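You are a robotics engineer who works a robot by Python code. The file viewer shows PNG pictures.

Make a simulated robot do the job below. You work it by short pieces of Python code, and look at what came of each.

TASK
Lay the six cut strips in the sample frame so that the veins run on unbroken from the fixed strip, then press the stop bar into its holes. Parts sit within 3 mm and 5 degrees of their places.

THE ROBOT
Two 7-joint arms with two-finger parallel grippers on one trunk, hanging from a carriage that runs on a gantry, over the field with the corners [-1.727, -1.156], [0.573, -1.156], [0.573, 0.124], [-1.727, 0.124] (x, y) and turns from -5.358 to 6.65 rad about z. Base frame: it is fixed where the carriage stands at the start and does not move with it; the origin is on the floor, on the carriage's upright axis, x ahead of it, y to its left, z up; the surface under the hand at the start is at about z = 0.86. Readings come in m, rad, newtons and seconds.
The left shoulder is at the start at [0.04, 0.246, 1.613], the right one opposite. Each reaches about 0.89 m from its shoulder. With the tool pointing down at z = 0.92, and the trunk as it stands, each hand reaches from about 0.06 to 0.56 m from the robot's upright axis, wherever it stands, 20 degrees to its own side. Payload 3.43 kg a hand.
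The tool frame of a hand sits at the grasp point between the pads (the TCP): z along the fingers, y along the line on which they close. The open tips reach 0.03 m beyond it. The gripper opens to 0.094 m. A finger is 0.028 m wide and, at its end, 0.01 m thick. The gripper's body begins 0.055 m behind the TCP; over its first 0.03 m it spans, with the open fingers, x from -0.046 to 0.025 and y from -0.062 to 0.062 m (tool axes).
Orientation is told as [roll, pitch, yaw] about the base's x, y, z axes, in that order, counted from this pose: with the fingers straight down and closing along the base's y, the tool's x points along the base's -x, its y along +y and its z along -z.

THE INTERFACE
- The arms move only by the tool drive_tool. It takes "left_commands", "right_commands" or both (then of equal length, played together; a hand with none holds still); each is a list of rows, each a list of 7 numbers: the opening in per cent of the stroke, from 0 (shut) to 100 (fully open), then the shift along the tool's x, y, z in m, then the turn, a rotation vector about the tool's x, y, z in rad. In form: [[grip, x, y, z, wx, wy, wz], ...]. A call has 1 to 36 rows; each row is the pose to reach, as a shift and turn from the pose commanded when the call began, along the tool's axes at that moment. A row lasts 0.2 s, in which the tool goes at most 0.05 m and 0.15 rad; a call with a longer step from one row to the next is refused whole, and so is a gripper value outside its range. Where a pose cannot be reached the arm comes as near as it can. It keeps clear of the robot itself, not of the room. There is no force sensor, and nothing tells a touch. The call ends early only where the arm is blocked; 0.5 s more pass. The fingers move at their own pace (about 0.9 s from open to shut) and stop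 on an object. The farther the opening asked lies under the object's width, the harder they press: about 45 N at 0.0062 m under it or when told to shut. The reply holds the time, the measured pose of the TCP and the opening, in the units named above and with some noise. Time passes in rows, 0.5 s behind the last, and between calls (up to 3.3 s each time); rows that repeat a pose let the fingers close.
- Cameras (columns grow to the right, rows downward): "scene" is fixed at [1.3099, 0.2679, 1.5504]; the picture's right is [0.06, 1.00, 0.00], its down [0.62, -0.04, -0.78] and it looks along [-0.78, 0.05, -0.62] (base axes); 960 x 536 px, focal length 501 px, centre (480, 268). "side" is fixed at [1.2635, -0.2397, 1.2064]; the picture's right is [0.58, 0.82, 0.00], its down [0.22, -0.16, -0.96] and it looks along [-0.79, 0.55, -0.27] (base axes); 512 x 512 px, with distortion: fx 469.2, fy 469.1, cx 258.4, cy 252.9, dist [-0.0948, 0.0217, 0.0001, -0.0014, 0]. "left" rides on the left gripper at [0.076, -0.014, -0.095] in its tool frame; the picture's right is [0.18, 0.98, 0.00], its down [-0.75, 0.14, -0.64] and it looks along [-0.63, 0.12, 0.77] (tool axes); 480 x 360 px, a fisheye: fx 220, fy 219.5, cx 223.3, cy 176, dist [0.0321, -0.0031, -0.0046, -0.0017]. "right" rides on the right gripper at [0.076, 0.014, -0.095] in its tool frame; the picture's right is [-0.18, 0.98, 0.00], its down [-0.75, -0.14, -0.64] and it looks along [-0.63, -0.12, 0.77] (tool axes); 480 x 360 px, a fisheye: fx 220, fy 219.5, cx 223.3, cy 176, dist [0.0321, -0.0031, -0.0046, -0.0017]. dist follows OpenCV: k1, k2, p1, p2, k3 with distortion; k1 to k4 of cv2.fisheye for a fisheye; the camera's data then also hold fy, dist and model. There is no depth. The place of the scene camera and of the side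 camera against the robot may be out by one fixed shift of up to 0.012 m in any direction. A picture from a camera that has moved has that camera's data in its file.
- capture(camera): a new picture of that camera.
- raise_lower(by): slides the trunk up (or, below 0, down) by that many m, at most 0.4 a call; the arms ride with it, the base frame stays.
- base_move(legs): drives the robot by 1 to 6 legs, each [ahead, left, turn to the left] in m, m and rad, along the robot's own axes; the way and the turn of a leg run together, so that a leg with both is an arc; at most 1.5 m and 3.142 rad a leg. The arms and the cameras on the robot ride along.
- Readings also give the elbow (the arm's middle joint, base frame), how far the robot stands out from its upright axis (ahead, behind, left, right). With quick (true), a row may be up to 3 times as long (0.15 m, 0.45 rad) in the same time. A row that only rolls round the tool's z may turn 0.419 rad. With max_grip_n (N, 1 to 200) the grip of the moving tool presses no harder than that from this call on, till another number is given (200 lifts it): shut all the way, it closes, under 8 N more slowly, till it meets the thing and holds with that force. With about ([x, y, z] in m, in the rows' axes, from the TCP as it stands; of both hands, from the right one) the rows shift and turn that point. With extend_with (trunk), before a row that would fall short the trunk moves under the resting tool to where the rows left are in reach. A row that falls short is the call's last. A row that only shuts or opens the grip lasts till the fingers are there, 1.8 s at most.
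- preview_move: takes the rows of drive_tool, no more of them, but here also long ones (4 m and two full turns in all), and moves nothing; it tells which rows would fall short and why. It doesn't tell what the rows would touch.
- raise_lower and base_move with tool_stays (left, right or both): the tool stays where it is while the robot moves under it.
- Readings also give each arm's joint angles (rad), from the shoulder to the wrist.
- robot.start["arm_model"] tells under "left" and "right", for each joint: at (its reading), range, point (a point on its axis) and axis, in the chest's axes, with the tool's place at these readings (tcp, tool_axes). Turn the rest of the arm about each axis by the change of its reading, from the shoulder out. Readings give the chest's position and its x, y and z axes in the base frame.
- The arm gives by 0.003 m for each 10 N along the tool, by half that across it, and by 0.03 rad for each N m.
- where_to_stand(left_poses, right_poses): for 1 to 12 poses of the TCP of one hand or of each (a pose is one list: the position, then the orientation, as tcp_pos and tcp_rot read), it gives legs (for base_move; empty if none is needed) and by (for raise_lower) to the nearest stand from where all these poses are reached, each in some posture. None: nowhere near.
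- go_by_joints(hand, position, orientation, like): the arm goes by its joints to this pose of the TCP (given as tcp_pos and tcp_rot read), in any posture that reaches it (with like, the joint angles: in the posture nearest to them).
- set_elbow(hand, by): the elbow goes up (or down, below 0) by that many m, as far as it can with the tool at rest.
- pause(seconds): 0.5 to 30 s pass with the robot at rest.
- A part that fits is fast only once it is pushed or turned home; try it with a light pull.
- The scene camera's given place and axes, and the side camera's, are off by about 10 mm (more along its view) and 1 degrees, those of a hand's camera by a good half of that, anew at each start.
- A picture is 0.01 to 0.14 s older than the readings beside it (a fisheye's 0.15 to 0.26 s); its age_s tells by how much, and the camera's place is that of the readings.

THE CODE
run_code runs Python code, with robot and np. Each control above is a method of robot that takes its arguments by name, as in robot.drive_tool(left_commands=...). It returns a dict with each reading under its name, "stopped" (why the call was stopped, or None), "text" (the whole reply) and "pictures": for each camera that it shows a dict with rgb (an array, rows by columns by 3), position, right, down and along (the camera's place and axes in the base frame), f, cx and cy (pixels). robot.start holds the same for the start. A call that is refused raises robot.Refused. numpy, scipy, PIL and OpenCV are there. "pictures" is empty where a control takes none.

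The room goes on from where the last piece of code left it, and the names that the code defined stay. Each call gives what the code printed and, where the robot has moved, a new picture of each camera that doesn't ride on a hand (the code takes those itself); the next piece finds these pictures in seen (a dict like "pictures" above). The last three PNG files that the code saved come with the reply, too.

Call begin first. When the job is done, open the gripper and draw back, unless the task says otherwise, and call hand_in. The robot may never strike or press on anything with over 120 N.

Request:
begin()

```text
The code runs in /workdir/runs/start0.
time: 0.0
left_tcp_pos: [0.2573, 0.2954, 1.1395]
left_tcp_rot: [0.001, -0.001, -0.001]
left_width: 0.0941
left_joint angles: [-0.504, -0.082, 0.169, 2.243, 0.061, -1.731, -0.25]
left_elbow: [-0.0956, 0.2213, 1.3035]
right_tcp_pos: [0.3883, 0.0515, 1.1132]
right_tcp_rot: [0.0, -0.001, -0.001]
right_width: 0.0939
right_joint angles: [0.152, -0.124, -0.71, 1.504, 0.042, -1.7, 0.677]
right_elbow: [0.1157, -0.1852, 1.2859]
trunk travel left (down, up): [-0.766, 0.015]
robot x, y, heading: [-0.0018, 0.0009, -0.005]
stands out: [0.443, 0.165, 0.357, 0.31]
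chest position: [-0.0018, 0.0007, 1.6139]
chest axes: [[1.0, 0.0, 0.0], [0.0, 1.0, 0.0], [0.0, 0.0, 1.0]]
at 0 s; pictures: scene, side
```

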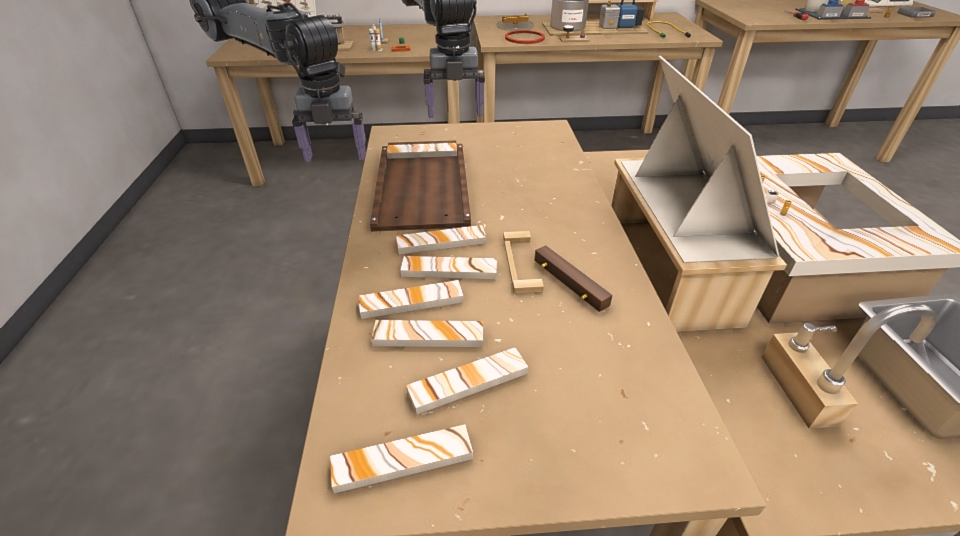

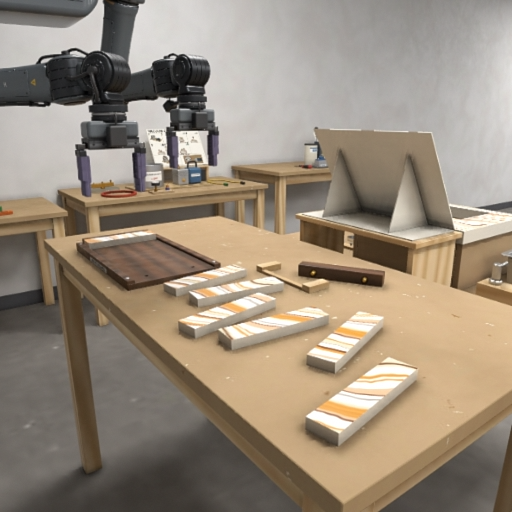

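```python
import cv2, json
from PIL import Image
s=robot.start
for k,v in s.items():
    if k not in('pictures',): print(k, v)
for k,p in s['pictures'].items():
    print(k,{a:(b if a!='rgb' else b.shape) for a,b in p.items()})
for c in ['left','right']:
    r=robot.capture(camera=c)
    p=r['pictures'][c]
    print({a:(b if a!='rgb' else b.shape) for a,b in p.items()})
    Image.fromarray(p['rgb']).resize((960,720),Image.LANCZOS).save(c+'.png')
im=s['pictures']['scene']['rgb']
Image.fromarray(im[120:510,300:640]).resize((340*3,390*3),Image.LANCZOS).save('sc.png')
```

```text
stopped None
text time: 0.0
left_tcp_pos: [0.2573, 0.2954, 1.1395]
left_tcp_rot: [0.001, -0.001, -0.001]
left_width: 0.0941
left_joint angles: [-0.504, -0.082, 0.169, 2.243, 0.061, -1.731, -0.25]
left_elbow: [-0.0956, 0.2213, 1.3035]
right_tcp_pos: [0.3883, 0.0515, 1.1132]
right_tcp_rot: [0.0, -0.001, -0.001]
right_width: 0.0939
right_joint angles: [0.152, -0.124, -0.71, 1.504, 0.042, -1.7, 0.677]
right_elbow: [0.1157, -0.1852, 1.2859]
trunk travel left (down, up): [-0.766, 0.015]
robot x, y, heading: [-0.0018, 0.0009, -0.005]
stands out: [0.443, 0.165, 0.357, 0.31]
chest position: [-0.0018, 0.0007, 1.6139]
chest axes: [[1.0, 0.0, 0.0], [0.0, 1.0, 0.0], [0.0, 0.0, 1.0]]
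time 0.0
left_tcp_pos [0.2573, 0.2954, 1.1395]
left_tcp_rot [0.001, -0.001, -0.001]
left_width 0.0941
left_joint angles [-0.504, -0.082, 0.169, 2.243, 0.061, -1.731, -0.25]
left_elbow [-0.0956, 0.2213, 1.3035]
right_tcp_pos [0.3883, 0.0515, 1.1132]
right_tcp_rot [0.0, -0.001, -0.001]
right_width 0.0939
right_joint angles [0.152, -0.124, -0.71, 1.504, 0.042, -1.7, 0.677]
right_elbow [0.1157, -0.1852, 1.2859]
trunk travel left (down, up) [-0.766, 0.015]
robot x, y, heading [-0.0018, 0.0009, -0.005]
stands out [0.443, 0.165, 0.357, 0.31]
chest position [-0.0018, 0.0007, 1.6139]
chest axes [[1.0, 0.0, 0.0], [0.0, 1.0, 0.0], [0.0, 0.0, 1.0]]
arm_model {'left': {'at': [-0.5044, -0.08273, 0.16895, 2.24205, 0.06196, -1.73189, -0.24888], 'range': [[-1.15192, 2.96706], [-0.40143, 2.56563], [-2.56563, 2.56563], [0.03491, 2.51327], [-1.46608, 1.46608], [-2.00713, 2.00713], [-3.00197, 3.00197]], 'point': [[0.04, 0.1732, 0.0], [0.04, 0.2462, 0.0], [-0.0089, 0.2378, -0.0887], [-0.0964, 0.2234, -0.3109], [0.183, 0.2763, -0.2964], [0.2578, 0.2953, -0.2839], [0.2578, 0.2953, -0.3389]], 'axis': [[0.0, -1.0, 0.0], [0.8755, 0.0, -0.4832], [0.4816, 0.0826, 0.8725], [0.1865, -0.9824, -0.0099], [-0.1555, -0.0395, 0.9871], [0.2462, -0.9692, 0.0], [0.0, 0.0, 1.0]], 'slides': [False, False, False, False, False, False, False], 'tcp': [0.2578, 0.2953, -0.4739], 'tool_axes': [[-1.0, 0.0001, 0.0], [0.0001, 1.0, 0.0], [0.0, 0.0, -1.0]]}, 'right': {'at': [0.15184, -0.12462, -0.71017, 1.5043, 0.04224, -1.70047, 0.67719], 'range': [[-1.15192, 2.96706], [-0.40143, 2.56563], [-2.56563, 2.56563], [0.03491, 2.51327], [-1.46608, 1.46608], [-2.00713, 2.00713], [-3.00197, 3.00197]], 'point': [[0.04, -0.1732, 0.0], [0.04, -0.2462, 0.0], [0.0553, -0.2335, -0.0997], [0.1139, -0.1838, -0.3262], [0.3281, 0.0037, -0.3206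], [0.3885, 0.0523, -0.3105], [0.3885, 0.0523, -0.3655]], 'axis': [[0.0, -1.0, 0.0], [-0.9885, 0.0, -0.1513], [0.1501, 0.1243, -0.9808], [0.6587, -0.7524, 0.0054], [0.1008, 0.0811, -0.9916], [0.6267, -0.7793, 0.0], [0.0, 0.0, -1.0]], 'slides': [False, False, False, False, False, False, False], 'tcp': [0.3885, 0.0523, -0.5005], 'tool_axes': [[-1.0, 0.0, 0.0], [0.0, 1.0, 0.0], [0.0, 0.0, -1.0]]}}
scene {'position': array([1.3099, 0.2679, 1.5504]), 'right': array([0.0636, 0.998 , 0.    ]), 'down': array([ 0.6225, -0.0396, -0.7816]), 'along': array([-0.7801,  0.0497, -0.6237]), 'f': 501.4, 'cx': 480.0, 'cy': 268.0, 'age_s': 0.054, 'rgb': (536, 960, 3)}
right {'position': array([0.3136, 0.0662, 1.2081]), 'right': array([0.1854, 0.9827, 0.0011]), 'down': array([ 0.7533, -0.1428,  0.642 ]), 'along': array([ 0.631 , -0.1182, -0.7667]), 'f': 220.0, 'cx': 223.3, 'cy': 176.0, 'fy': 219.5, 'dist': array([ 0.0321, -0.0031, -0.0046, -0.0017]), 'model': 'fisheye', 'age_s': 0.212, 'rgb': (360, 480, 3)}
left {'position': array([0.1816, 0.282 , 1.2345]), 'right': array([-1.829e-01,  9.831e-01, -6.000e-04]), 'down': array([0.7536, 0.1405, 0.6421]), 'along': array([ 0.6314,  0.117 , -0.7666]), 'f': 220.0, 'cx': 223.3, 'cy': 176.0, 'fy': 219.5, 'dist': array([ 0.0321, -0.0031, -0.0046, -0.0017]), 'model': 'fisheye', 'age_s': 0.251, 'rgb': (360, 480, 3)}
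side {'position': array([ 1.2635, -0.2397,  1.2064]), 'right': array([0.5753, 0.818 , 0.    ]), 'down': array([ 0.2241, -0.1576, -0.9617]), 'along': array([-0.7866,  0.5533, -0.274 ]), 'f': 469.2, 'cx': 258.4, 'cy': 252.9, 'fy': 469.1, 'dist': array([-0.0948,  0.0217,  0.0001, -0.0014,  0.    ]), 'model': 'radial', 'age_s': 0.056, 'rgb': (512, 512, 3)}
{'position': array([0.1816, 0.282 , 1.2345]), 'right': array([-1.829e-01,  9.831e-01, -6.000e-04]), 'down': array([0.7536, 0.1405, 0.6421]), 'along': array([ 0.6314,  0.117 , -0.7666]), 'f': 220.0, 'cx': 223.3, 'cy': 176.0, 'fy': 219.5, 'dist': array([ 0.0321, -0.0031, -0.0046, -0.0017]), 'model': 'fisheye', 'age_s': 0.251, 'rgb': (360, 480, 3)}
{'position': array([0.3136, 0.0662, 1.2081]), 'right': array([0.1854, 0.9827, 0.0011]), 'down': array([ 0.7533, -0.1428,  0.642 ]), 'along': array([ 0.631 , -0.1182, -0.7667]), 'f': 220.0, 'cx': 223.3, 'cy': 176.0, 'fy': 219.5, 'dist': array([ 0.0321, -0.0031, -0.0046, -0.0017]), 'model': 'fisheye', 'age_s': 0.212, 'rgb': (360, 480, 3)}
at 0 s; pictures: left.png, right.png, sc.png
```

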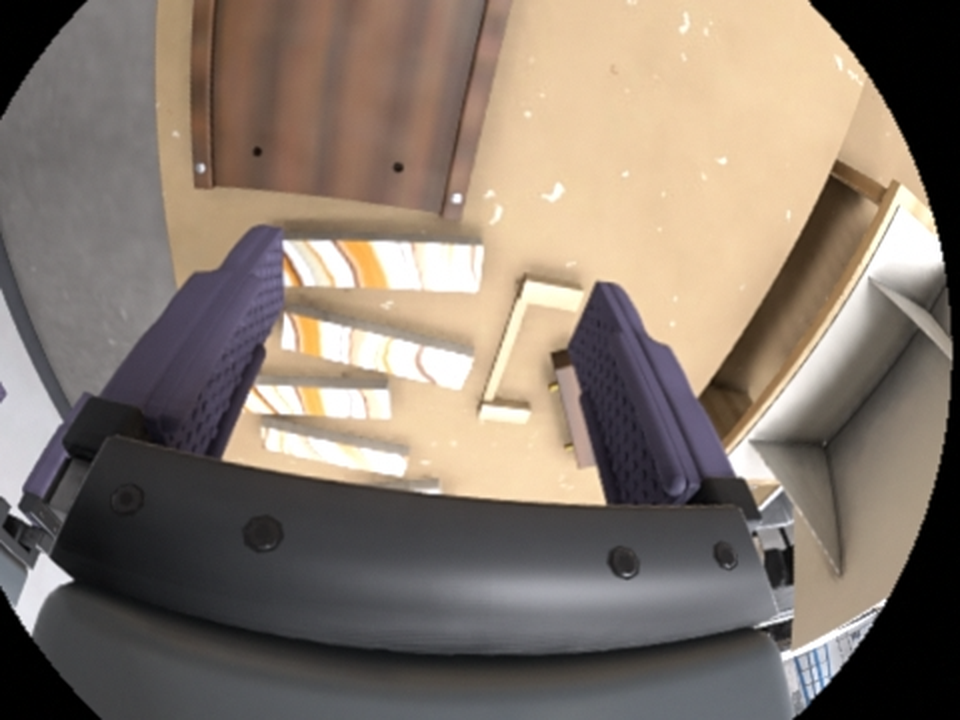

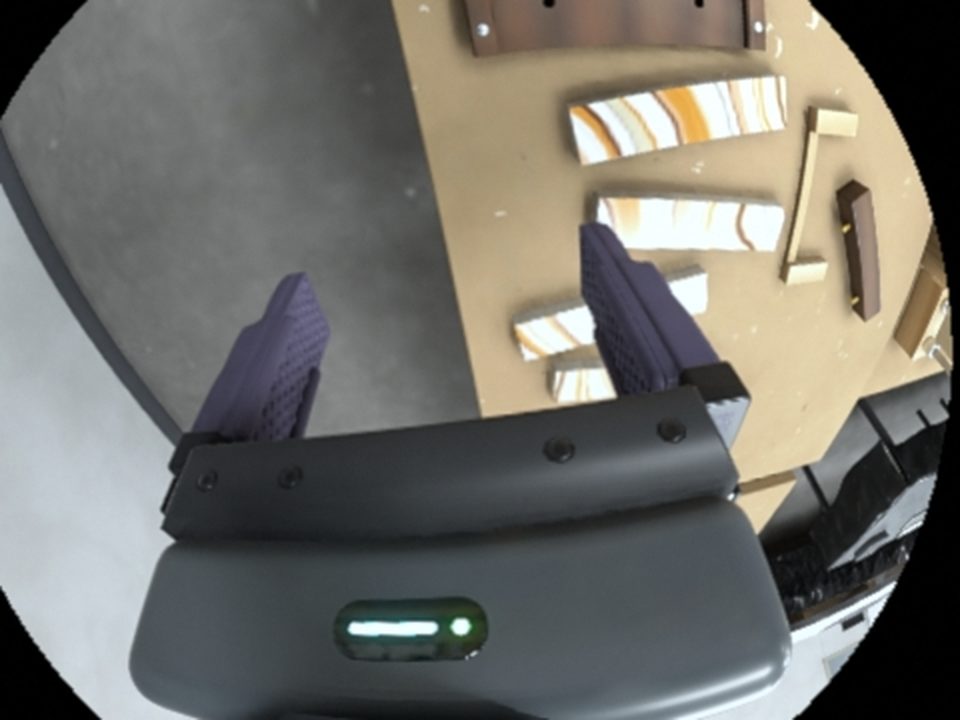

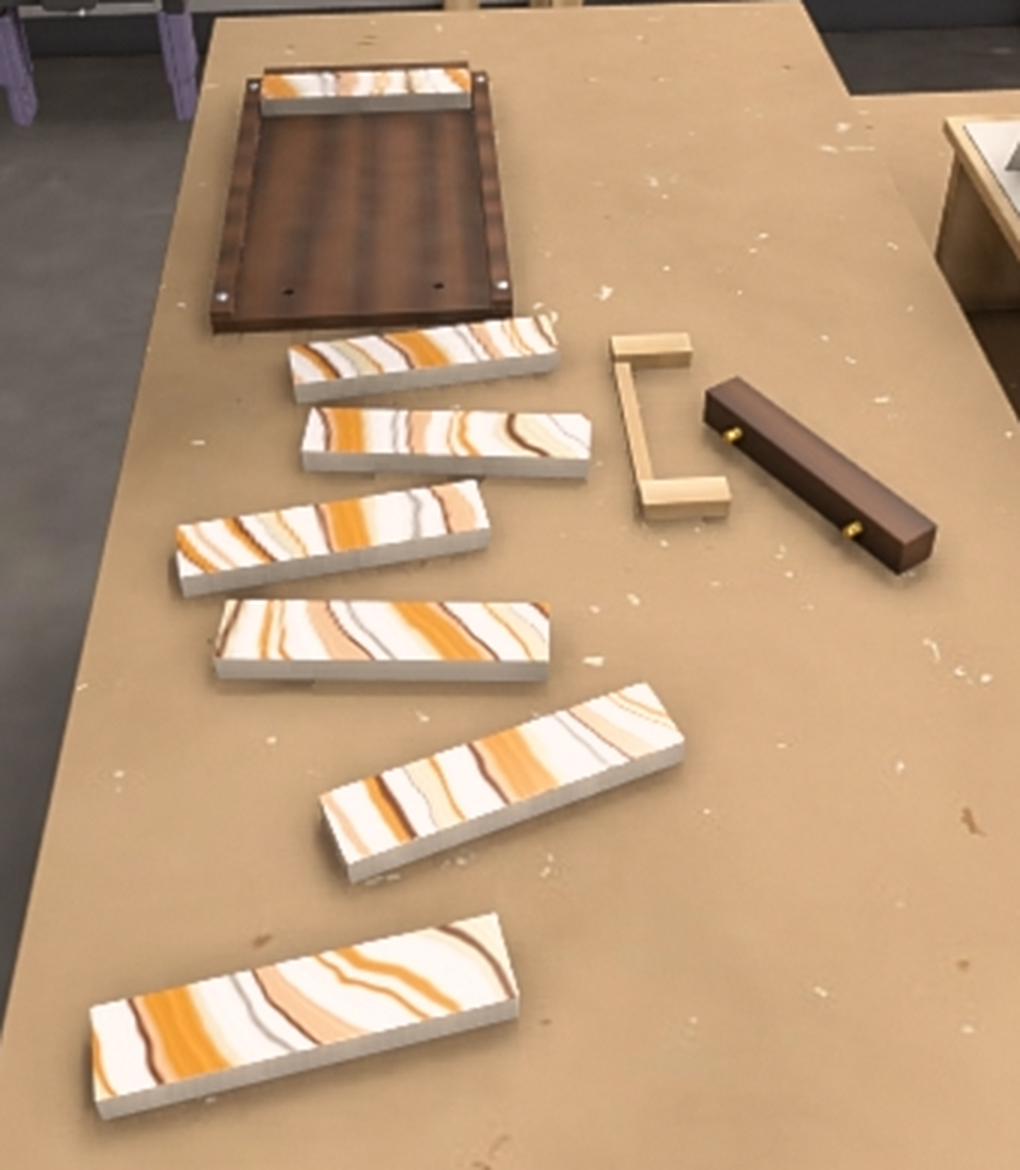

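```python
from scipy.spatial.transform import Rotation as Rot
def camR(p): return np.array([p['right'],p['down'],p['along']],float)  # rows
def project(p,P):
    P=np.asarray(P,float); sh=P.shape[:-1]; P=P.reshape(-1,3)
    c=(P-np.array(p['position']))@camR(p).T
    fy=p.get('fy',p['f']); m=p.get('model')
    if m=='fisheye':
        r=np.hypot(c[:,0],c[:,1])+1e-12; th=np.arctan2(r,c[:,2]); k=p['dist']
        td=th*(1+k[0]*th**2+k[1]*th**4+k[2]*th**6+k[3]*th**8)
        x=c[:,0]/r*td; y=c[:,1]/r*td
    else:
        x=c[:,0]/c[:,2]; y=c[:,1]/c[:,2]
        if m=='radial':
            k=p['dist']; r2=x*x+y*y; f=1+k[0]*r2+k[1]*r2**2+k[4]*r2**3
            x,y=x*f+2*k[2]*x*y+k[3]*(r2+2*x*x), y*f+k[2]*(r2+2*y*y)+2*k[3]*x*y
    return np.stack([p['f']*x+p['cx'],fy*y+p['cy']],-1).reshape(sh+(2,))
def ray(p,uv):
    uv=np.asarray(uv,float).reshape(-1,2)
    fy=p.get('fy',p['f']); m=p.get('model')
    x=(uv[:,0]-p['cx'])/p['f']; y=(uv[:,1]-p['cy'])/fy
    if m=='fisheye':
        td=np.hypot(x,y)+1e-12; th=td.copy(); k=p['dist']
        for i in range(20): th=td/(1+k[0]*th**2+k[1]*th**4+k[2]*th**6+k[3]*th**8)
        d=np.stack([x/td*np.sin(th),y/td*np.sin(th),np.cos(th)],-1)
    else:
        if m=='radial':
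            K=np.array([[p['f'],0,p['cx']],[0,fy,p['cy']],[0,0,1]])
            u=cv2.undistortPoints(uv.reshape(-1,1,2),K,np.array(p['dist'])).reshape(-1,2); x,y=u[:,0],u[:,1]
        d=np.stack([x,y,np.ones_like(x)],-1); d/=np.linalg.norm(d,axis=1)[:,None]
    return d@camR(p)
def onz(p,uv,z):
    d=ray(p,uv); o=np.array(p['position']); t=(z-o[2])/d[:,2]
    return o+d*t[:,None]
def ortho(p,x0,x1,y0,y1,z,res=0.001):
    # picture rows: +x down ; cols: +y right (as scene camera sees)
    xs=np.arange(x0,x1,res); ys=np.arange(y0,y1,res)
    X,Y=np.meshgrid(xs,ys,indexing='ij')
    uv=project(p,np.stack([X,Y,np.full_like(X,z)],-1)).astype(np.float32)
    return cv2.remap(p['rgb'],uv[...,0],uv[...,1],cv2.INTER_CUBIC)
def grid(im,x0,y0,res,step=0.05):
    im=im.copy()
    H,W=im.shape[:2]
    for x in np.arange(np.ceil(x0/step)*step,x0+H*res,step):
        r=int(round((x-x0)/res)); cv2.line(im,(0,r),(12,r),(0,0,255),1); cv2.putText(im,'%.2f'%x,(14,r+4),0,0.4,(0,0,255),1)
    for y in np.arange(np.ceil(y0/step)*step,y0+W*res,step):
        c=int(round((y-y0)/res)); cv2.line(im,(c,0),(c,12),(0,0,255),1); cv2.putText(im,'%.2f'%y,(c-14,24),0,0.4,(0,0,255),1)
    return im
def save(im,n): Image.fromarray(im).save(n)
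sc0=s['pictures']['scene']; sd0=s['pictures']['side']
save(grid(ortho(sc0,-0.15,1.05,0.0,0.75,0.875),-0.15,0,0.001),'o1.png')
save(grid(ortho(sd0,-0.15,1.05,0.0,0.75,0.875),-0.15,0,0.001),'o2.png')
```

```text
at 0 s; pictures: o1.png, o2.png
```

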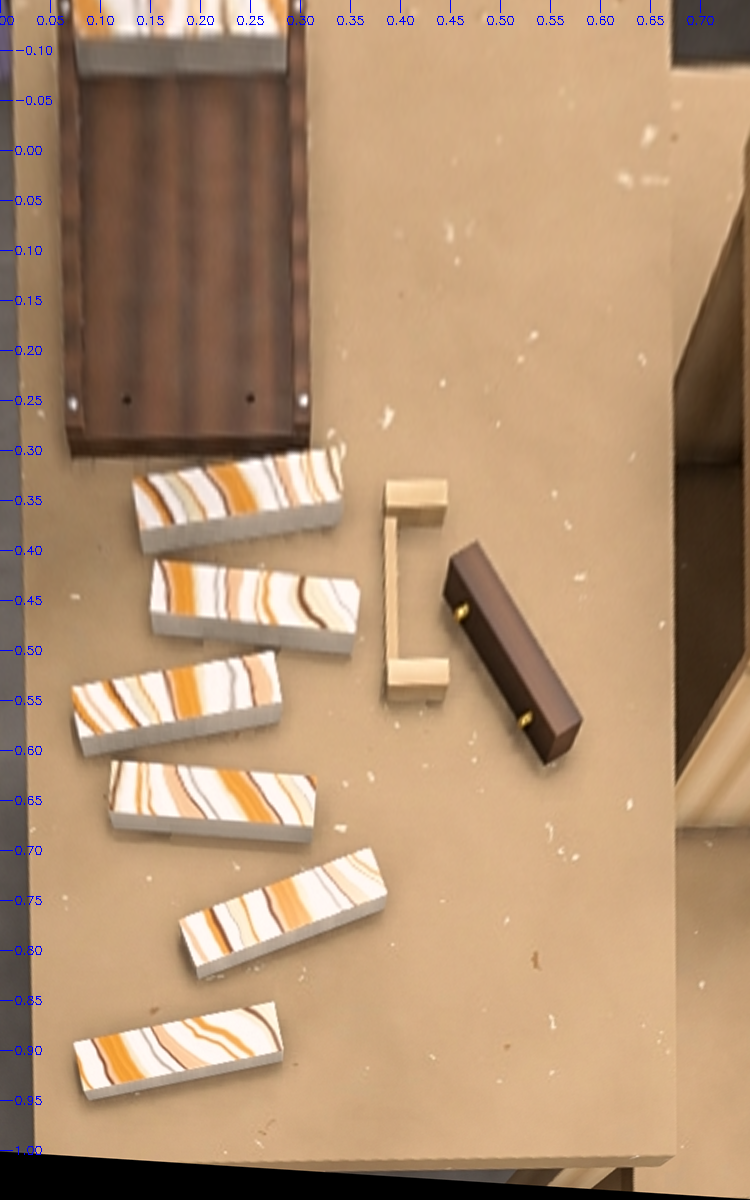

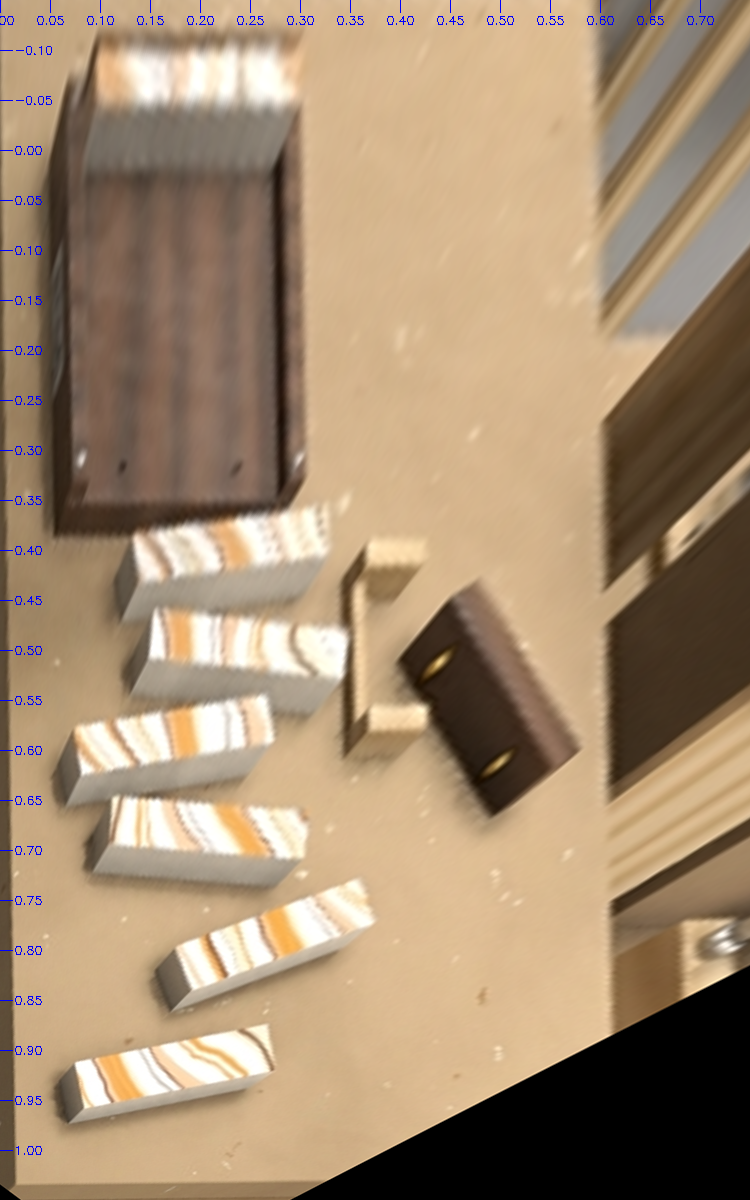

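```python
R0=np.diag([-1.,1,-1])
def rpy2R(r): return Rot.from_euler('xyz',r).as_matrix()@R0
def R2rpy(R): return Rot.from_matrix(R@R0.T).as_euler('xyz')
last={'r':s}
cmd={}; grip={'left':100,'right':100}
def meas(h,r=None):
    r=r or last['r']; return np.array(r[h+'_tcp_pos']),rpy2R(r[h+'_tcp_rot'])
def sync(hs=('left','right')):
    for h in hs: cmd[h]=meas(h)
sync()
def show(r):
    print('t',r['time'],'stopped',r['stopped'],'| L',r['left_tcp_pos'],r['left_tcp_rot'],r['left_width'],'| R',r['right_tcp_pos'],r['right_tcp_rot'],r['right_width'])
r=robot.base_move(legs=[[0,0,1.5708]])
last['r']=r; print(r['text'])
r=robot.base_move(legs=[[-0.15,-0.25,0]])
last['r']=r; print(r['text']); sync()
for c in ['left','right']:
    r=robot.capture(camera=c); p=r['pictures'][c]
    print(r['text']); print({a:(b if a!='rgb' else b.shape) for a,b in p.items()})
    Image.fromarray(p['rgb']).resize((960,720),Image.LANCZOS).save(c+'.png')
```

```text
time: 4.0
left_tcp_pos: [-0.2868, 0.2686, 1.1385]
left_tcp_rot: [0.0, -0.001, 1.533]
left_width: 0.0941
left_joint angles: [-0.504, -0.084, 0.169, 2.243, 0.063, -1.731, -0.25]
left_elbow: [-0.2294, -0.0896, 1.3051]
right_tcp_pos: [-0.0384, 0.39, 1.1125]
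right_tcp_rot: [0.001, 0.001, 1.534]
right_width: 0.0939
right_joint angles: [0.152, -0.124, -0.71, 1.504, 0.042, -1.702, 0.677]
right_elbow: [0.1873, 0.1105, 1.2854]
trunk travel left (down, up): [-0.766, 0.015]
robot x, y, heading: [-0.0043, 0.0003, 1.536]
stands out: [0.443, 0.165, 0.357, 0.31]
chest position: [-0.0019, 0.0007, 1.6139]
chest axes: [[0.0364, 0.9993, -0.0001], [-0.9993, 0.0364, 0.0001], [0.0001, 0.0001, 1.0]]
time: 6.2
left_tcp_pos: [-0.0422, 0.1089, 1.1397]
left_tcp_rot: [0.0, -0.001, 1.535]
left_width: 0.0941
left_joint angles: [-0.504, -0.082, 0.169, 2.243, 0.061, -1.731, -0.25]
left_elbow: [0.0164, -0.2456, 1.3013]
right_tcp_pos: [0.2063, 0.2322, 1.113]
right_tcp_rot: [0.001, 0.001, 1.536]
right_width: 0.0939
right_joint angles: [0.152, -0.126, -0.71, 1.504, 0.042, -1.7, 0.677]
right_elbow: [0.4324, -0.0491, 1.2877]
trunk travel left (down, up): [-0.766, 0.015]
robot x, y, heading: [0.2418, -0.1594, 1.536]
stands out: [0.443, 0.165, 0.357, 0.31]
chest position: [0.2449, -0.1572, 1.6136]
chest axes: [[0.0348, 0.9994, -0.0001], [-0.9994, 0.0348, -0.0001], [-0.0001, 0.0001, 1.0]]
taken
{'position': array([-0.0294,  0.0345,  1.2357]), 'right': array([-9.886e-01, -1.508e-01,  6.000e-04]), 'down': array([-0.1153,  0.7581,  0.6419]), 'along': array([-0.0972,  0.6345, -0.7668]), 'f': 220.0, 'cx': 223.3, 'cy': 176.0, 'fy': 219.5, 'dist': array([ 0.0321, -0.0031, -0.0046, -0.0017]), 'model': 'fisheye', 'age_s': 0.231, 'rgb': (360, 480, 3)}
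taken
{'position': array([0.1888, 0.1574, 1.2071]), 'right': array([-9.761e-01,  2.172e-01, -3.000e-04]), 'down': array([0.1665, 0.7491, 0.6412]), 'along': array([ 0.1396,  0.6258, -0.7674]), 'f': 220.0, 'cx': 223.3, 'cy': 176.0, 'fy': 219.5, 'dist': array([ 0.0321, -0.0031, -0.0046, -0.0017]), 'model': 'fisheye', 'age_s': 0.225, 'rgb': (360, 480, 3)}
at 6 s; pictures: scene, side, left.png, right.png
```

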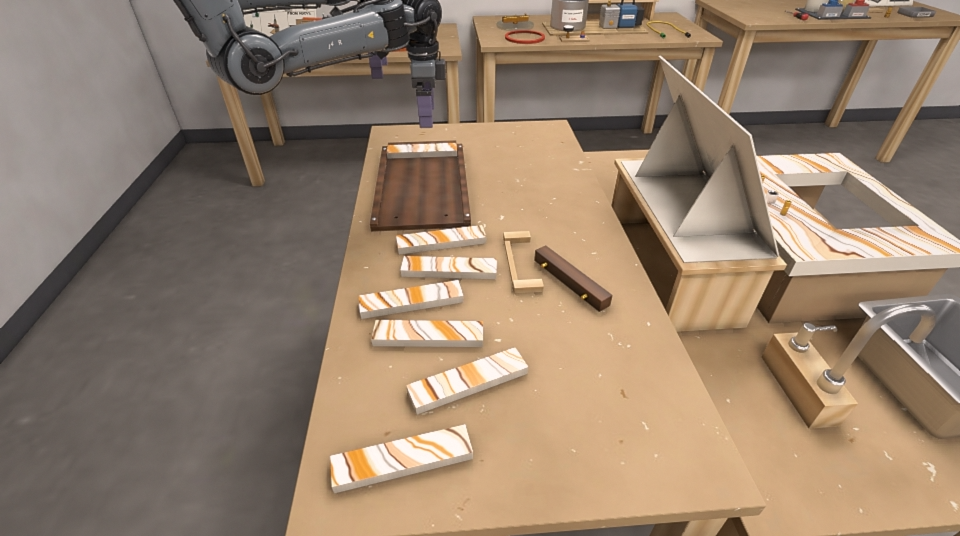

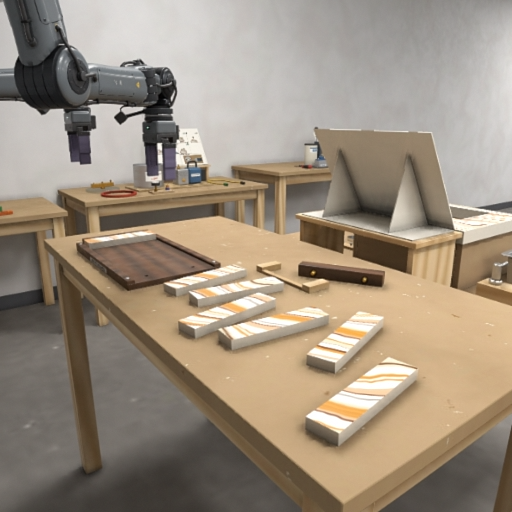

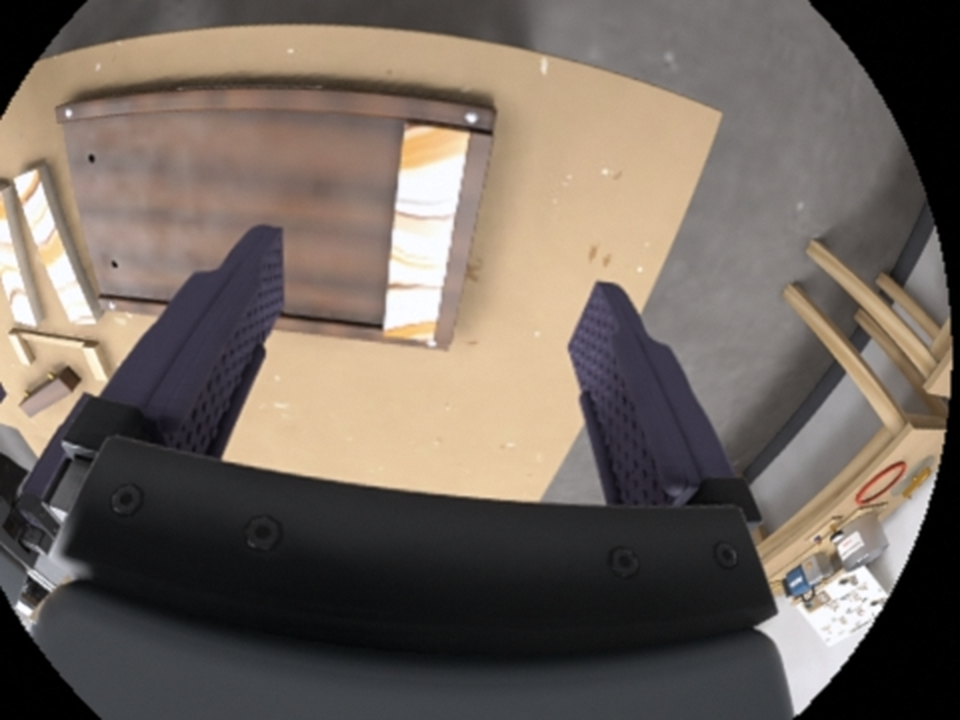

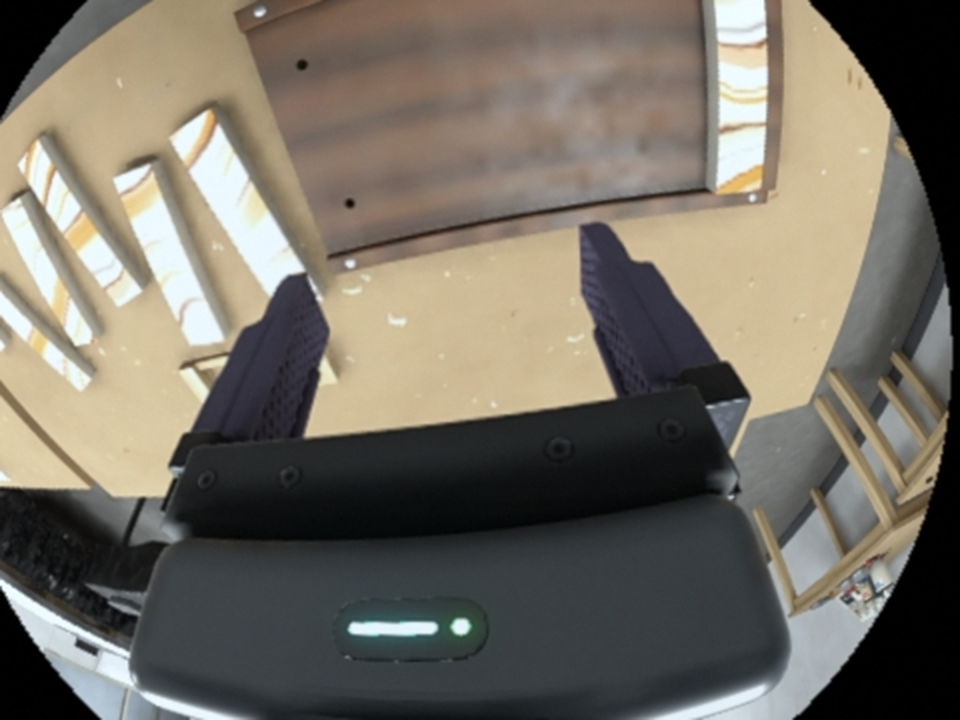

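```python
A=[];B=[]
for i in range(6):
    r=robot.pause(seconds=0.5); last['r']=r
    c=robot.capture(camera='right'); p=c['pictures']['right']
    tp,tR=meas('right')
    print(r['right_tcp_pos'],r['right_tcp_rot'],p['position'],p['right'],p['along'],np.round(tR.T@(p['position']-tp),4), list(c.keys()) if i==0 else '')
print(np.round(camR(p)@tR,4))
```

```text
[0.2067, 0.232, 1.1131] [0.001, 0.001, 1.536] [0.1892 0.1573 1.2071] [-9.761e-01  2.173e-01 -4.000e-04] [ 0.1397  0.6258 -0.7673] [ 0.0754  0.015  -0.0939] ['stopped', 'text', 'taken', 'pictures']
[0.2068, 0.232, 1.113] [0.001, 0.001, 1.536] [0.1893 0.1572 1.2071] [-9.761e-01  2.173e-01 -5.000e-04] [ 0.1397  0.6258 -0.7673] [ 0.0755  0.015  -0.094 ] 
[0.2068, 0.232, 1.113] [0.001, 0.001, 1.536] [0.1892 0.1572 1.2071] [-9.761e-01  2.173e-01 -5.000e-04] [ 0.1397  0.6258 -0.7673] [ 0.0755  0.0151 -0.094 ] 
[0.2068, 0.232, 1.113] [0.001, 0.001, 1.536] [0.1892 0.1572 1.2071] [-9.761e-01  2.173e-01 -4.000e-04] [ 0.1397  0.6258 -0.7673] [ 0.0755  0.0151 -0.094 ] 
[0.2068, 0.232, 1.113] [0.001, 0.001, 1.536] [0.1892 0.1572 1.2071] [-9.761e-01  2.173e-01 -4.000e-04] [ 0.1397  0.6258 -0.7673] [ 0.0755  0.0151 -0.094 ] 
[0.2068, 0.232, 1.113] [0.001, 0.001, 1.536] [0.1892 0.1572 1.2071] [-9.761e-01  2.173e-01 -4.000e-04] [ 0.1397  0.6258 -0.7673] [ 0.0755  0.0151 -0.094 ] 
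[[-0.1832  0.9831  0.0012]
 [-0.7537 -0.1397 -0.6422]
 [-0.631  -0.1186  0.7666]]
at 9 s; pictures: scene, side
```

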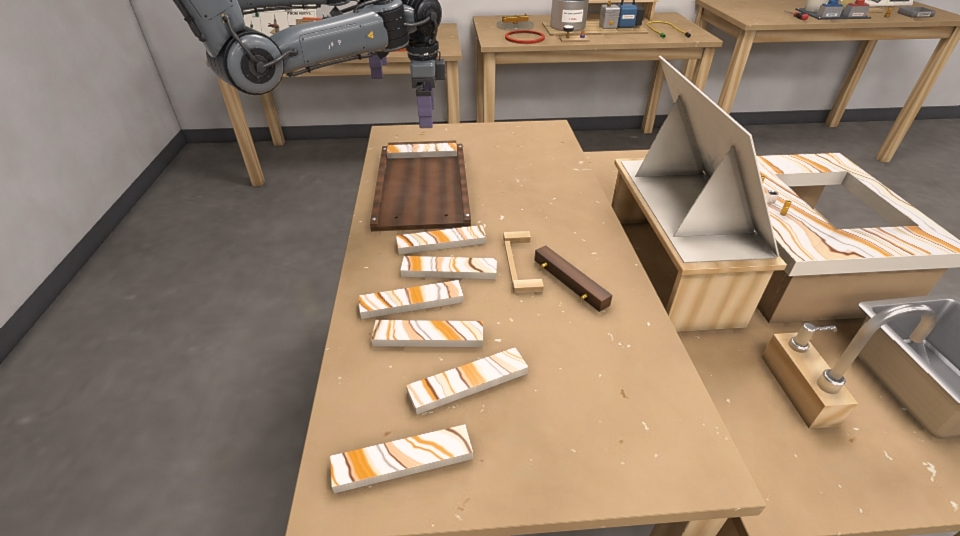

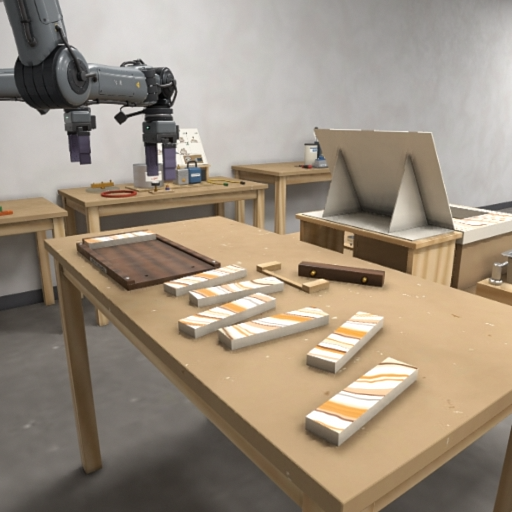

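```python
def Rt(yaw=90,tilt=0,roll=0):
    # yaw deg about z ; tilt>0: fingers lean to the camera side (tool +x) ; roll about tool x
    return Rot.from_euler('z',yaw,degrees=True).as_matrix()@R0@Rot.from_euler('y',tilt,degrees=True).as_matrix()@Rot.from_euler('x',roll,degrees=True).as_matrix()
def mkrows(h,wps,step=0.035,astep=0.11,g=None,ease=True):
    p0,Rc=cmd[h]; rows=[]; pp,RR=p0,Rc; gg=grip[h] if g is None else g
    for wp in wps:
        p,R=np.array(wp[0],float),wp[1]
        if R is None: R=RR
        st=wp[2] if len(wp)>2 else step
        rv=Rot.from_matrix(RR.T@R).as_rotvec()
        n=max(1,int(np.ceil(max(np.linalg.norm(p-pp)/st,np.linalg.norm(rv)/astep)-1e-6)))
        for i in range(1,n+1):
            t=i/n; pi=pp+(p-pp)*t; Ri=RR@Rot.from_rotvec(rv*t).as_matrix()
            rows.append((gg,pi,Ri))
        pp,RR=p,R
    return rows
def rel(h,rows):
    p0,Rc=cmd[h]
    return [[float(g)]+[float(v) for v in Rc.T@(p-p0)]+[float(v) for v in Rot.from_matrix(Rc.T@R).as_rotvec()] for g,p,R in rows]
class Stop(Exception): pass
def play(h,rows,raise_=True,**kw):
    for i in range(0,len(rows),24):
        ch=rows[i:i+24]
        r=robot.drive_tool(**{h+'_commands':rel(h,ch)},**kw); last['r']=r
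        grip[h]=ch[-1][0]; cmd[h]=(ch[-1][1].copy(),ch[-1][2].copy())
        if r['stopped']:
            print('STOPPED',r['text']); sync([h])
            if raise_: raise Stop(r['stopped'])
            break
    return r
def go(h,p,R=None,step=0.035,g=None,hold=1,**kw):
    rows=mkrows(h,[(p,R)],step=step,g=g); rows+=[rows[-1]]*hold
    return play(h,rows,**kw)
def err(h):
    p,R=meas(h); return np.round((p-cmd[h][0])*1000,1),np.round(np.degrees(Rot.from_matrix(R@cmd[h][1].T).as_rotvec()),2)
def prev(h,p,R):
    r=robot.preview_move(**{h+'_commands':rel(h,[(grip[h],np.array(p,float),R)])}); return r['text']
shots=[]
def snap(h,tag='',wait=0):
    if wait: last['r']=robot.pause(seconds=wait)
    p=robot.capture(camera=h)['pictures'][h]; p=dict(p); p['hand']=h; p['tag']=tag; p['tcp']=meas(h); p['cmd']=cmd[h]; shots.append(p); return p
def sheet(ims,cols=3,name='sheet.png'):
    H=max(i.shape[0] for i in ims); W=max(i.shape[1] for i in ims)
    n=len(ims); rows=(n+cols-1)//cols
    o=np.zeros((rows*H,cols*W,3),np.uint8)
    for k,i in enumerate(ims): o[(k//cols)*H:(k//cols)*H+i.shape[0],(k%cols)*W:(k%cols)*W+i.shape[1]]=i
    save(o,name)
sync()
print(Rt(90,20)[:,2])
r=robot.raise_lower(by=-0.08); last['r']=r; sync(); show(r)
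for P,R in [([0.25,0.14,1.02],Rt(90,15)),([0.25,0.14,1.02],Rt(90,30)),([0.25,0.14,1.02],Rt(150,15)),([0.25,0.14,1.02],Rt(30,15)),([0.25,0.2,1.02],Rt(-20,15))]:
    print(prev('right',P,R))
```

```text
[-7.59437276e-17 -3.42020143e-01 -9.39692621e-01]
t 10.8 stopped None | L [-0.0419, 0.1108, 1.0603] [0.0, -0.001, 1.535] 0.0941 | R [0.2056, 0.2321, 1.0339] [0.001, 0.001, 1.536] 0.0939
every row is in reach
right hand would fall short: row 1 (row 1: the arm would meet the robot's body; short by 0.032 m and 0.175 rad; another posture of the arm reaches the last pose; with extend_with the robot looks for a place from which the rows are in reach)
right hand would fall short: row 1 (row 1: the arm would meet the robot's body; short by 0.045 m and 0.489 rad; another posture of the arm reaches the last pose; with extend_with the robot looks for a place from which the rows are in reach)
every row is in reach
every row is in reach
at 11 s; pictures: scene, side
```

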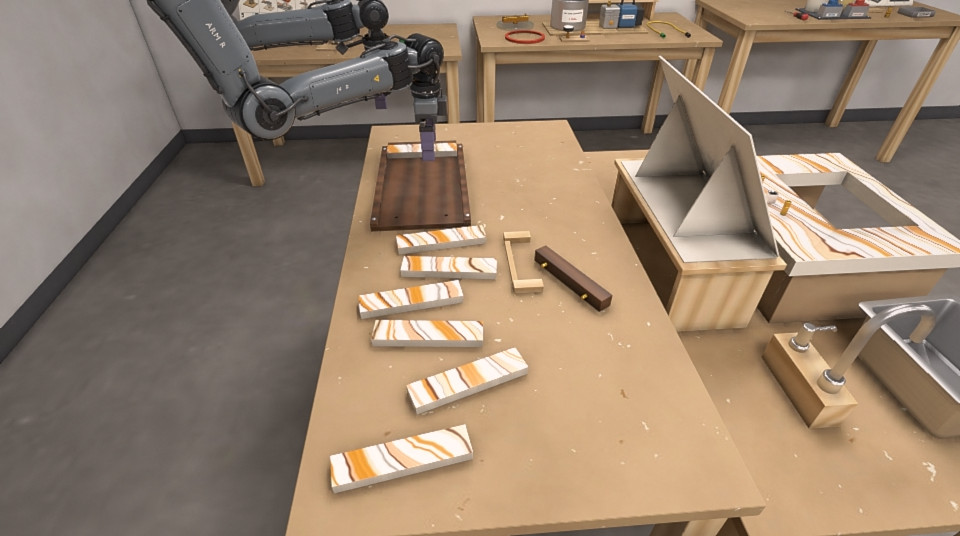

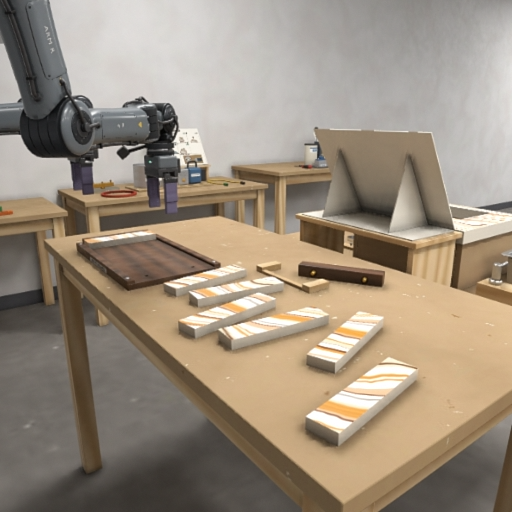

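```python
r=robot.raise_lower(by=0.08); last['r']=r; sync()
def trygo(h,P,R,**kw):
    t=prev(h,P,R)
    if 'every row is in reach' not in t: print('skip',np.round(P,3),t); return False
    go(h,P,R,**kw); return True
views=[([0.26,0.15,1.05],Rt(90,10)),([0.26,0.16,0.98],Rt(90,10)),([0.30,0.10,0.98],Rt(90,0)),([0.22,0.19,1.0],Rt(45,10)),([0.25,0.19,1.0],Rt(0,10)),([0.22,0.19,0.97],Rt(0,15)),([0.27,0.21,1.0],Rt(-45,15)),([0.27,0.22,1.0],Rt(-80,20)),([0.27,0.22,1.06],Rt(-80,35))]
k0=len(shots)
for P,R in views:
    if trygo('right',P,R):
        p=snap('right','cal',wait=0.5); print(err('right'),last['r']['right_joint angles'],last['r']['chest position'])
sheet([p['rgb'] for p in shots[k0:]])
```

```text
(array([ 1.8, -1.3,  1.4]), array([ 0.26, -0.28,  0.18])) [-0.068, -0.063, -0.595, 1.576, -0.016, -1.702, 0.578] [0.247, -0.1583, 1.6137]
(array([-2.1, -1.5, -1.5]), array([ 0.2 , -0.28,  0.12])) [-0.003, -0.096, -0.572, 1.295, -0.017, -1.492, 0.559] [0.247, -0.1583, 1.6137]
(array([ 1.4, -2.4, -3.5]), array([ 0.  , -0.06,  0.01])) [-0.188, 0.152, -0.724, 1.595, 0.068, -1.353, 0.635] [0.247, -0.1583, 1.6137]
(array([1.4, 0.8, 0.1]), array([-0.02,  0.18, -0.04])) [0.03, -0.176, -0.475, 1.272, -0.188, -1.435, 1.428] [0.247, -0.1583, 1.614]
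(array([ 0.7, -1.3, -0.3]), array([ 0.  , -0.03,  0.17])) [-0.108, -0.178, -0.433, 1.421, 0.185, -1.326, 1.768] [0.247, -0.1583, 1.614]
(array([ 1.4, -0.3, -1.9]), array([-0.  ,  0.13,  0.11])) [-0.033, -0.148, -0.414, 1.255, -0.248, -1.176, 2.176] [0.247, -0.1583, 1.6132]
(array([-0.8,  0.6,  0.4]), array([-0.19,  0.28,  0.23])) [-0.159, -0.143, -0.414, 1.48, 0.187, -1.145, 2.51] [0.247, -0.1583, 1.6137]
(array([ 0.1, -0.3, -0.1]), array([-0.09, -0.18,  0.13])) [-0.162, -0.168, -0.538, 1.438, 0.571, -0.956, 2.869] [0.247, -0.1583, 1.6142]
(array([ 0.4, -0.6,  1. ]), array([-0.27, -0.1 ,  0.15])) [-0.321, -0.138, -0.565, 1.686, 0.572, -0.761, 2.805] [0.247, -0.1583, 1.6136]
at 32 s; pictures: scene, side, sheet.png
```

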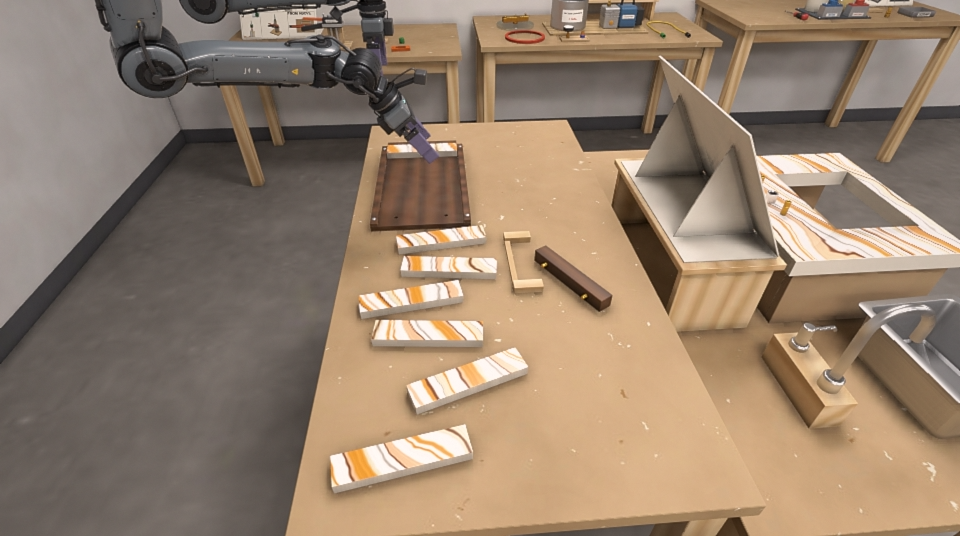

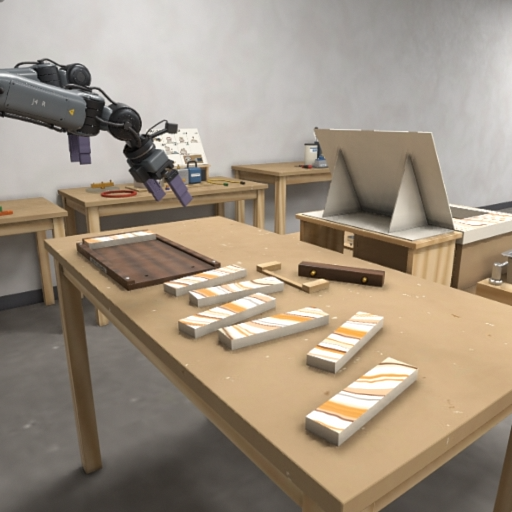

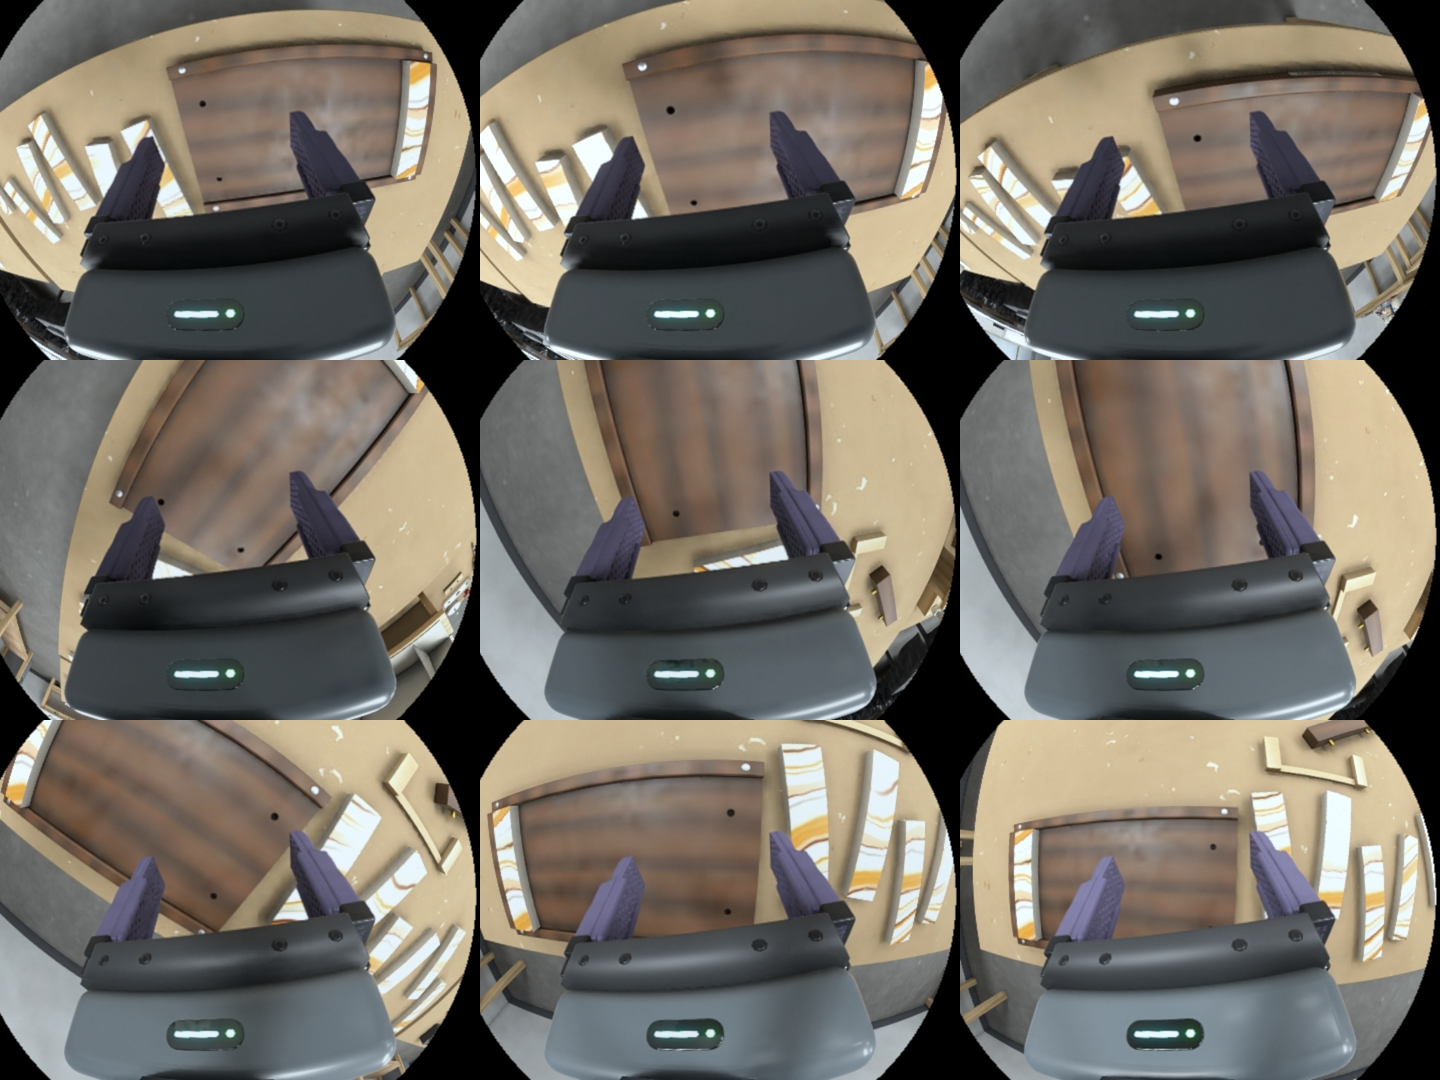

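```python
views=[([0.33,0.20,0.99],Rt(-45,15)),([0.33,0.19,0.99],Rt(0,10)),([0.34,0.19,1.05],Rt(0,0)),([0.31,0.21,0.98],Rt(45,5)),([0.25,0.22,1.0],Rt(90,0)),([0.2,0.22,1.04],Rt(120,0)),([0.1,0.2,1.04],Rt(90,5))]
k1=len(shots)
for P,R in views:
    if trygo('right',P,R):
        p=snap('right','cal',wait=0.5); print(err('right'),last['r']['right_joint angles'],last['r']['chest position'])
sheet([p['rgb'] for p in shots[k1:]])
for p in shots:
    tp,tR=p['tcp']; cp,cR=p['cmd']
    print(np.round(tR.T@(p['position']-tp)*1000,1),np.round(Rot.from_matrix(camR(p)@tR).as_rotvec(),4), np.round(cR.T@(p['position']-cp)*1000,1))
```

```text
(array([-1.1, -0.5,  0. ]), array([ 0.17,  0.01, -0.06])) [-0.232, -0.112, -0.26, 1.557, 0.037, -1.138, 2.501] [0.247, -0.1583, 1.6134]
(array([-1.7,  0.1,  0.6]), array([-0.06, -0.2 , -0.28])) [-0.124, -0.051, -0.25, 1.487, -0.379, -1.328, 2.149] [0.247, -0.1583, 1.6135]
(array([-0.4,  1.7, -0.9]), array([-0.06,  0.06, -0.23])) [-0.098, 0.044, -0.421, 1.67, -0.274, -1.566, 2.236] [0.247, -0.1583, 1.6135]
(array([-0.1, -2.5, -1.3]), array([ 0.21,  0.03, -0.15])) [0.089, 0.021, -0.447, 1.276, -0.614, -1.332, 1.794] [0.2461, -0.1583, 1.6141]
(array([-0.9,  0.5, -0.7]), array([0.29, 0.11, 0.01])) [0.29, 0.021, -0.75, 1.175, -0.82, -1.281, 1.489] [0.2452, -0.1586, 1.6127]
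(array([ 0.7,  0.6, -0.8]), array([ 0.07, -0.23,  0.03])) [0.377, -0.084, -0.773, 1.126, -1.066, -1.342, 1.251] [0.2452, -0.1586, 1.6127]
skip [0.1  0.2  1.04] right hand would fall short: row 1 (row 1: the arm would meet the robot's body; short by 0.009 m and 0.052 rad; the last pose is in reach with the trunk moved by -0.05 m; with extend_with the robot looks for a place from which the rows are in reach)
[ 75.1  15.1 -95.4] [ 0.5057  0.6089 -1.6753] [ 77.1  13.6 -96.2]
[ 76.1  12.7 -95.1] [ 0.5073  0.6072 -1.6763] [ 77.6  15.2 -93. ]
[ 76.4  14.5 -96.8] [ 0.5073  0.6099 -1.6749] [ 78.8  13.2 -93.3]
[ 77.2  14.4 -95. ] [ 0.5039  0.6087 -1.6772] [ 75.4  13.9 -95.6]
[ 76.4  15.7 -94.1] [ 0.5048  0.6091 -1.6793] [ 75.8  14.2 -93.9]
[ 76.   14.9 -95.9] [ 0.5067  0.6076 -1.6779] [ 74.   14.5 -94.6]
[ 74.3  13.5 -94.3] [ 0.5095  0.6071 -1.6787] [ 75.3  13.8 -94.4]
[ 76.3  13.8 -95.6] [ 0.505   0.6087 -1.6779] [ 76.2  13.5 -95.5]
[ 75.5  13.8 -94.7] [ 0.5066  0.6075 -1.6758] [ 76.   14.  -95.5]
[ 75.6  14.9 -94.6] [ 0.5037  0.6101 -1.6779] [ 75.8  13.6 -94.7]
[ 75.6  13.9 -94.2] [ 0.5066  0.6089 -1.6742] [ 77.6  14.4 -94.2]
[ 75.7  14.3 -94.2] [ 0.5053  0.6088 -1.6754] [ 75.9  16.4 -93.4]
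[ 74.5  15.7 -94.8] [ 0.5076  0.6085 -1.6756] [ 76.4  13.9 -93.2]
[ 76.5  14.9 -94.5] [ 0.5054  0.6089 -1.6739] [ 76.5  15.6 -93.4]
[ 76.4  14.1 -95.3] [ 0.5077  0.6096 -1.6775] [ 76.1  13.6 -94.5]
at 47 s; pictures: scene, side, sheet.png
```

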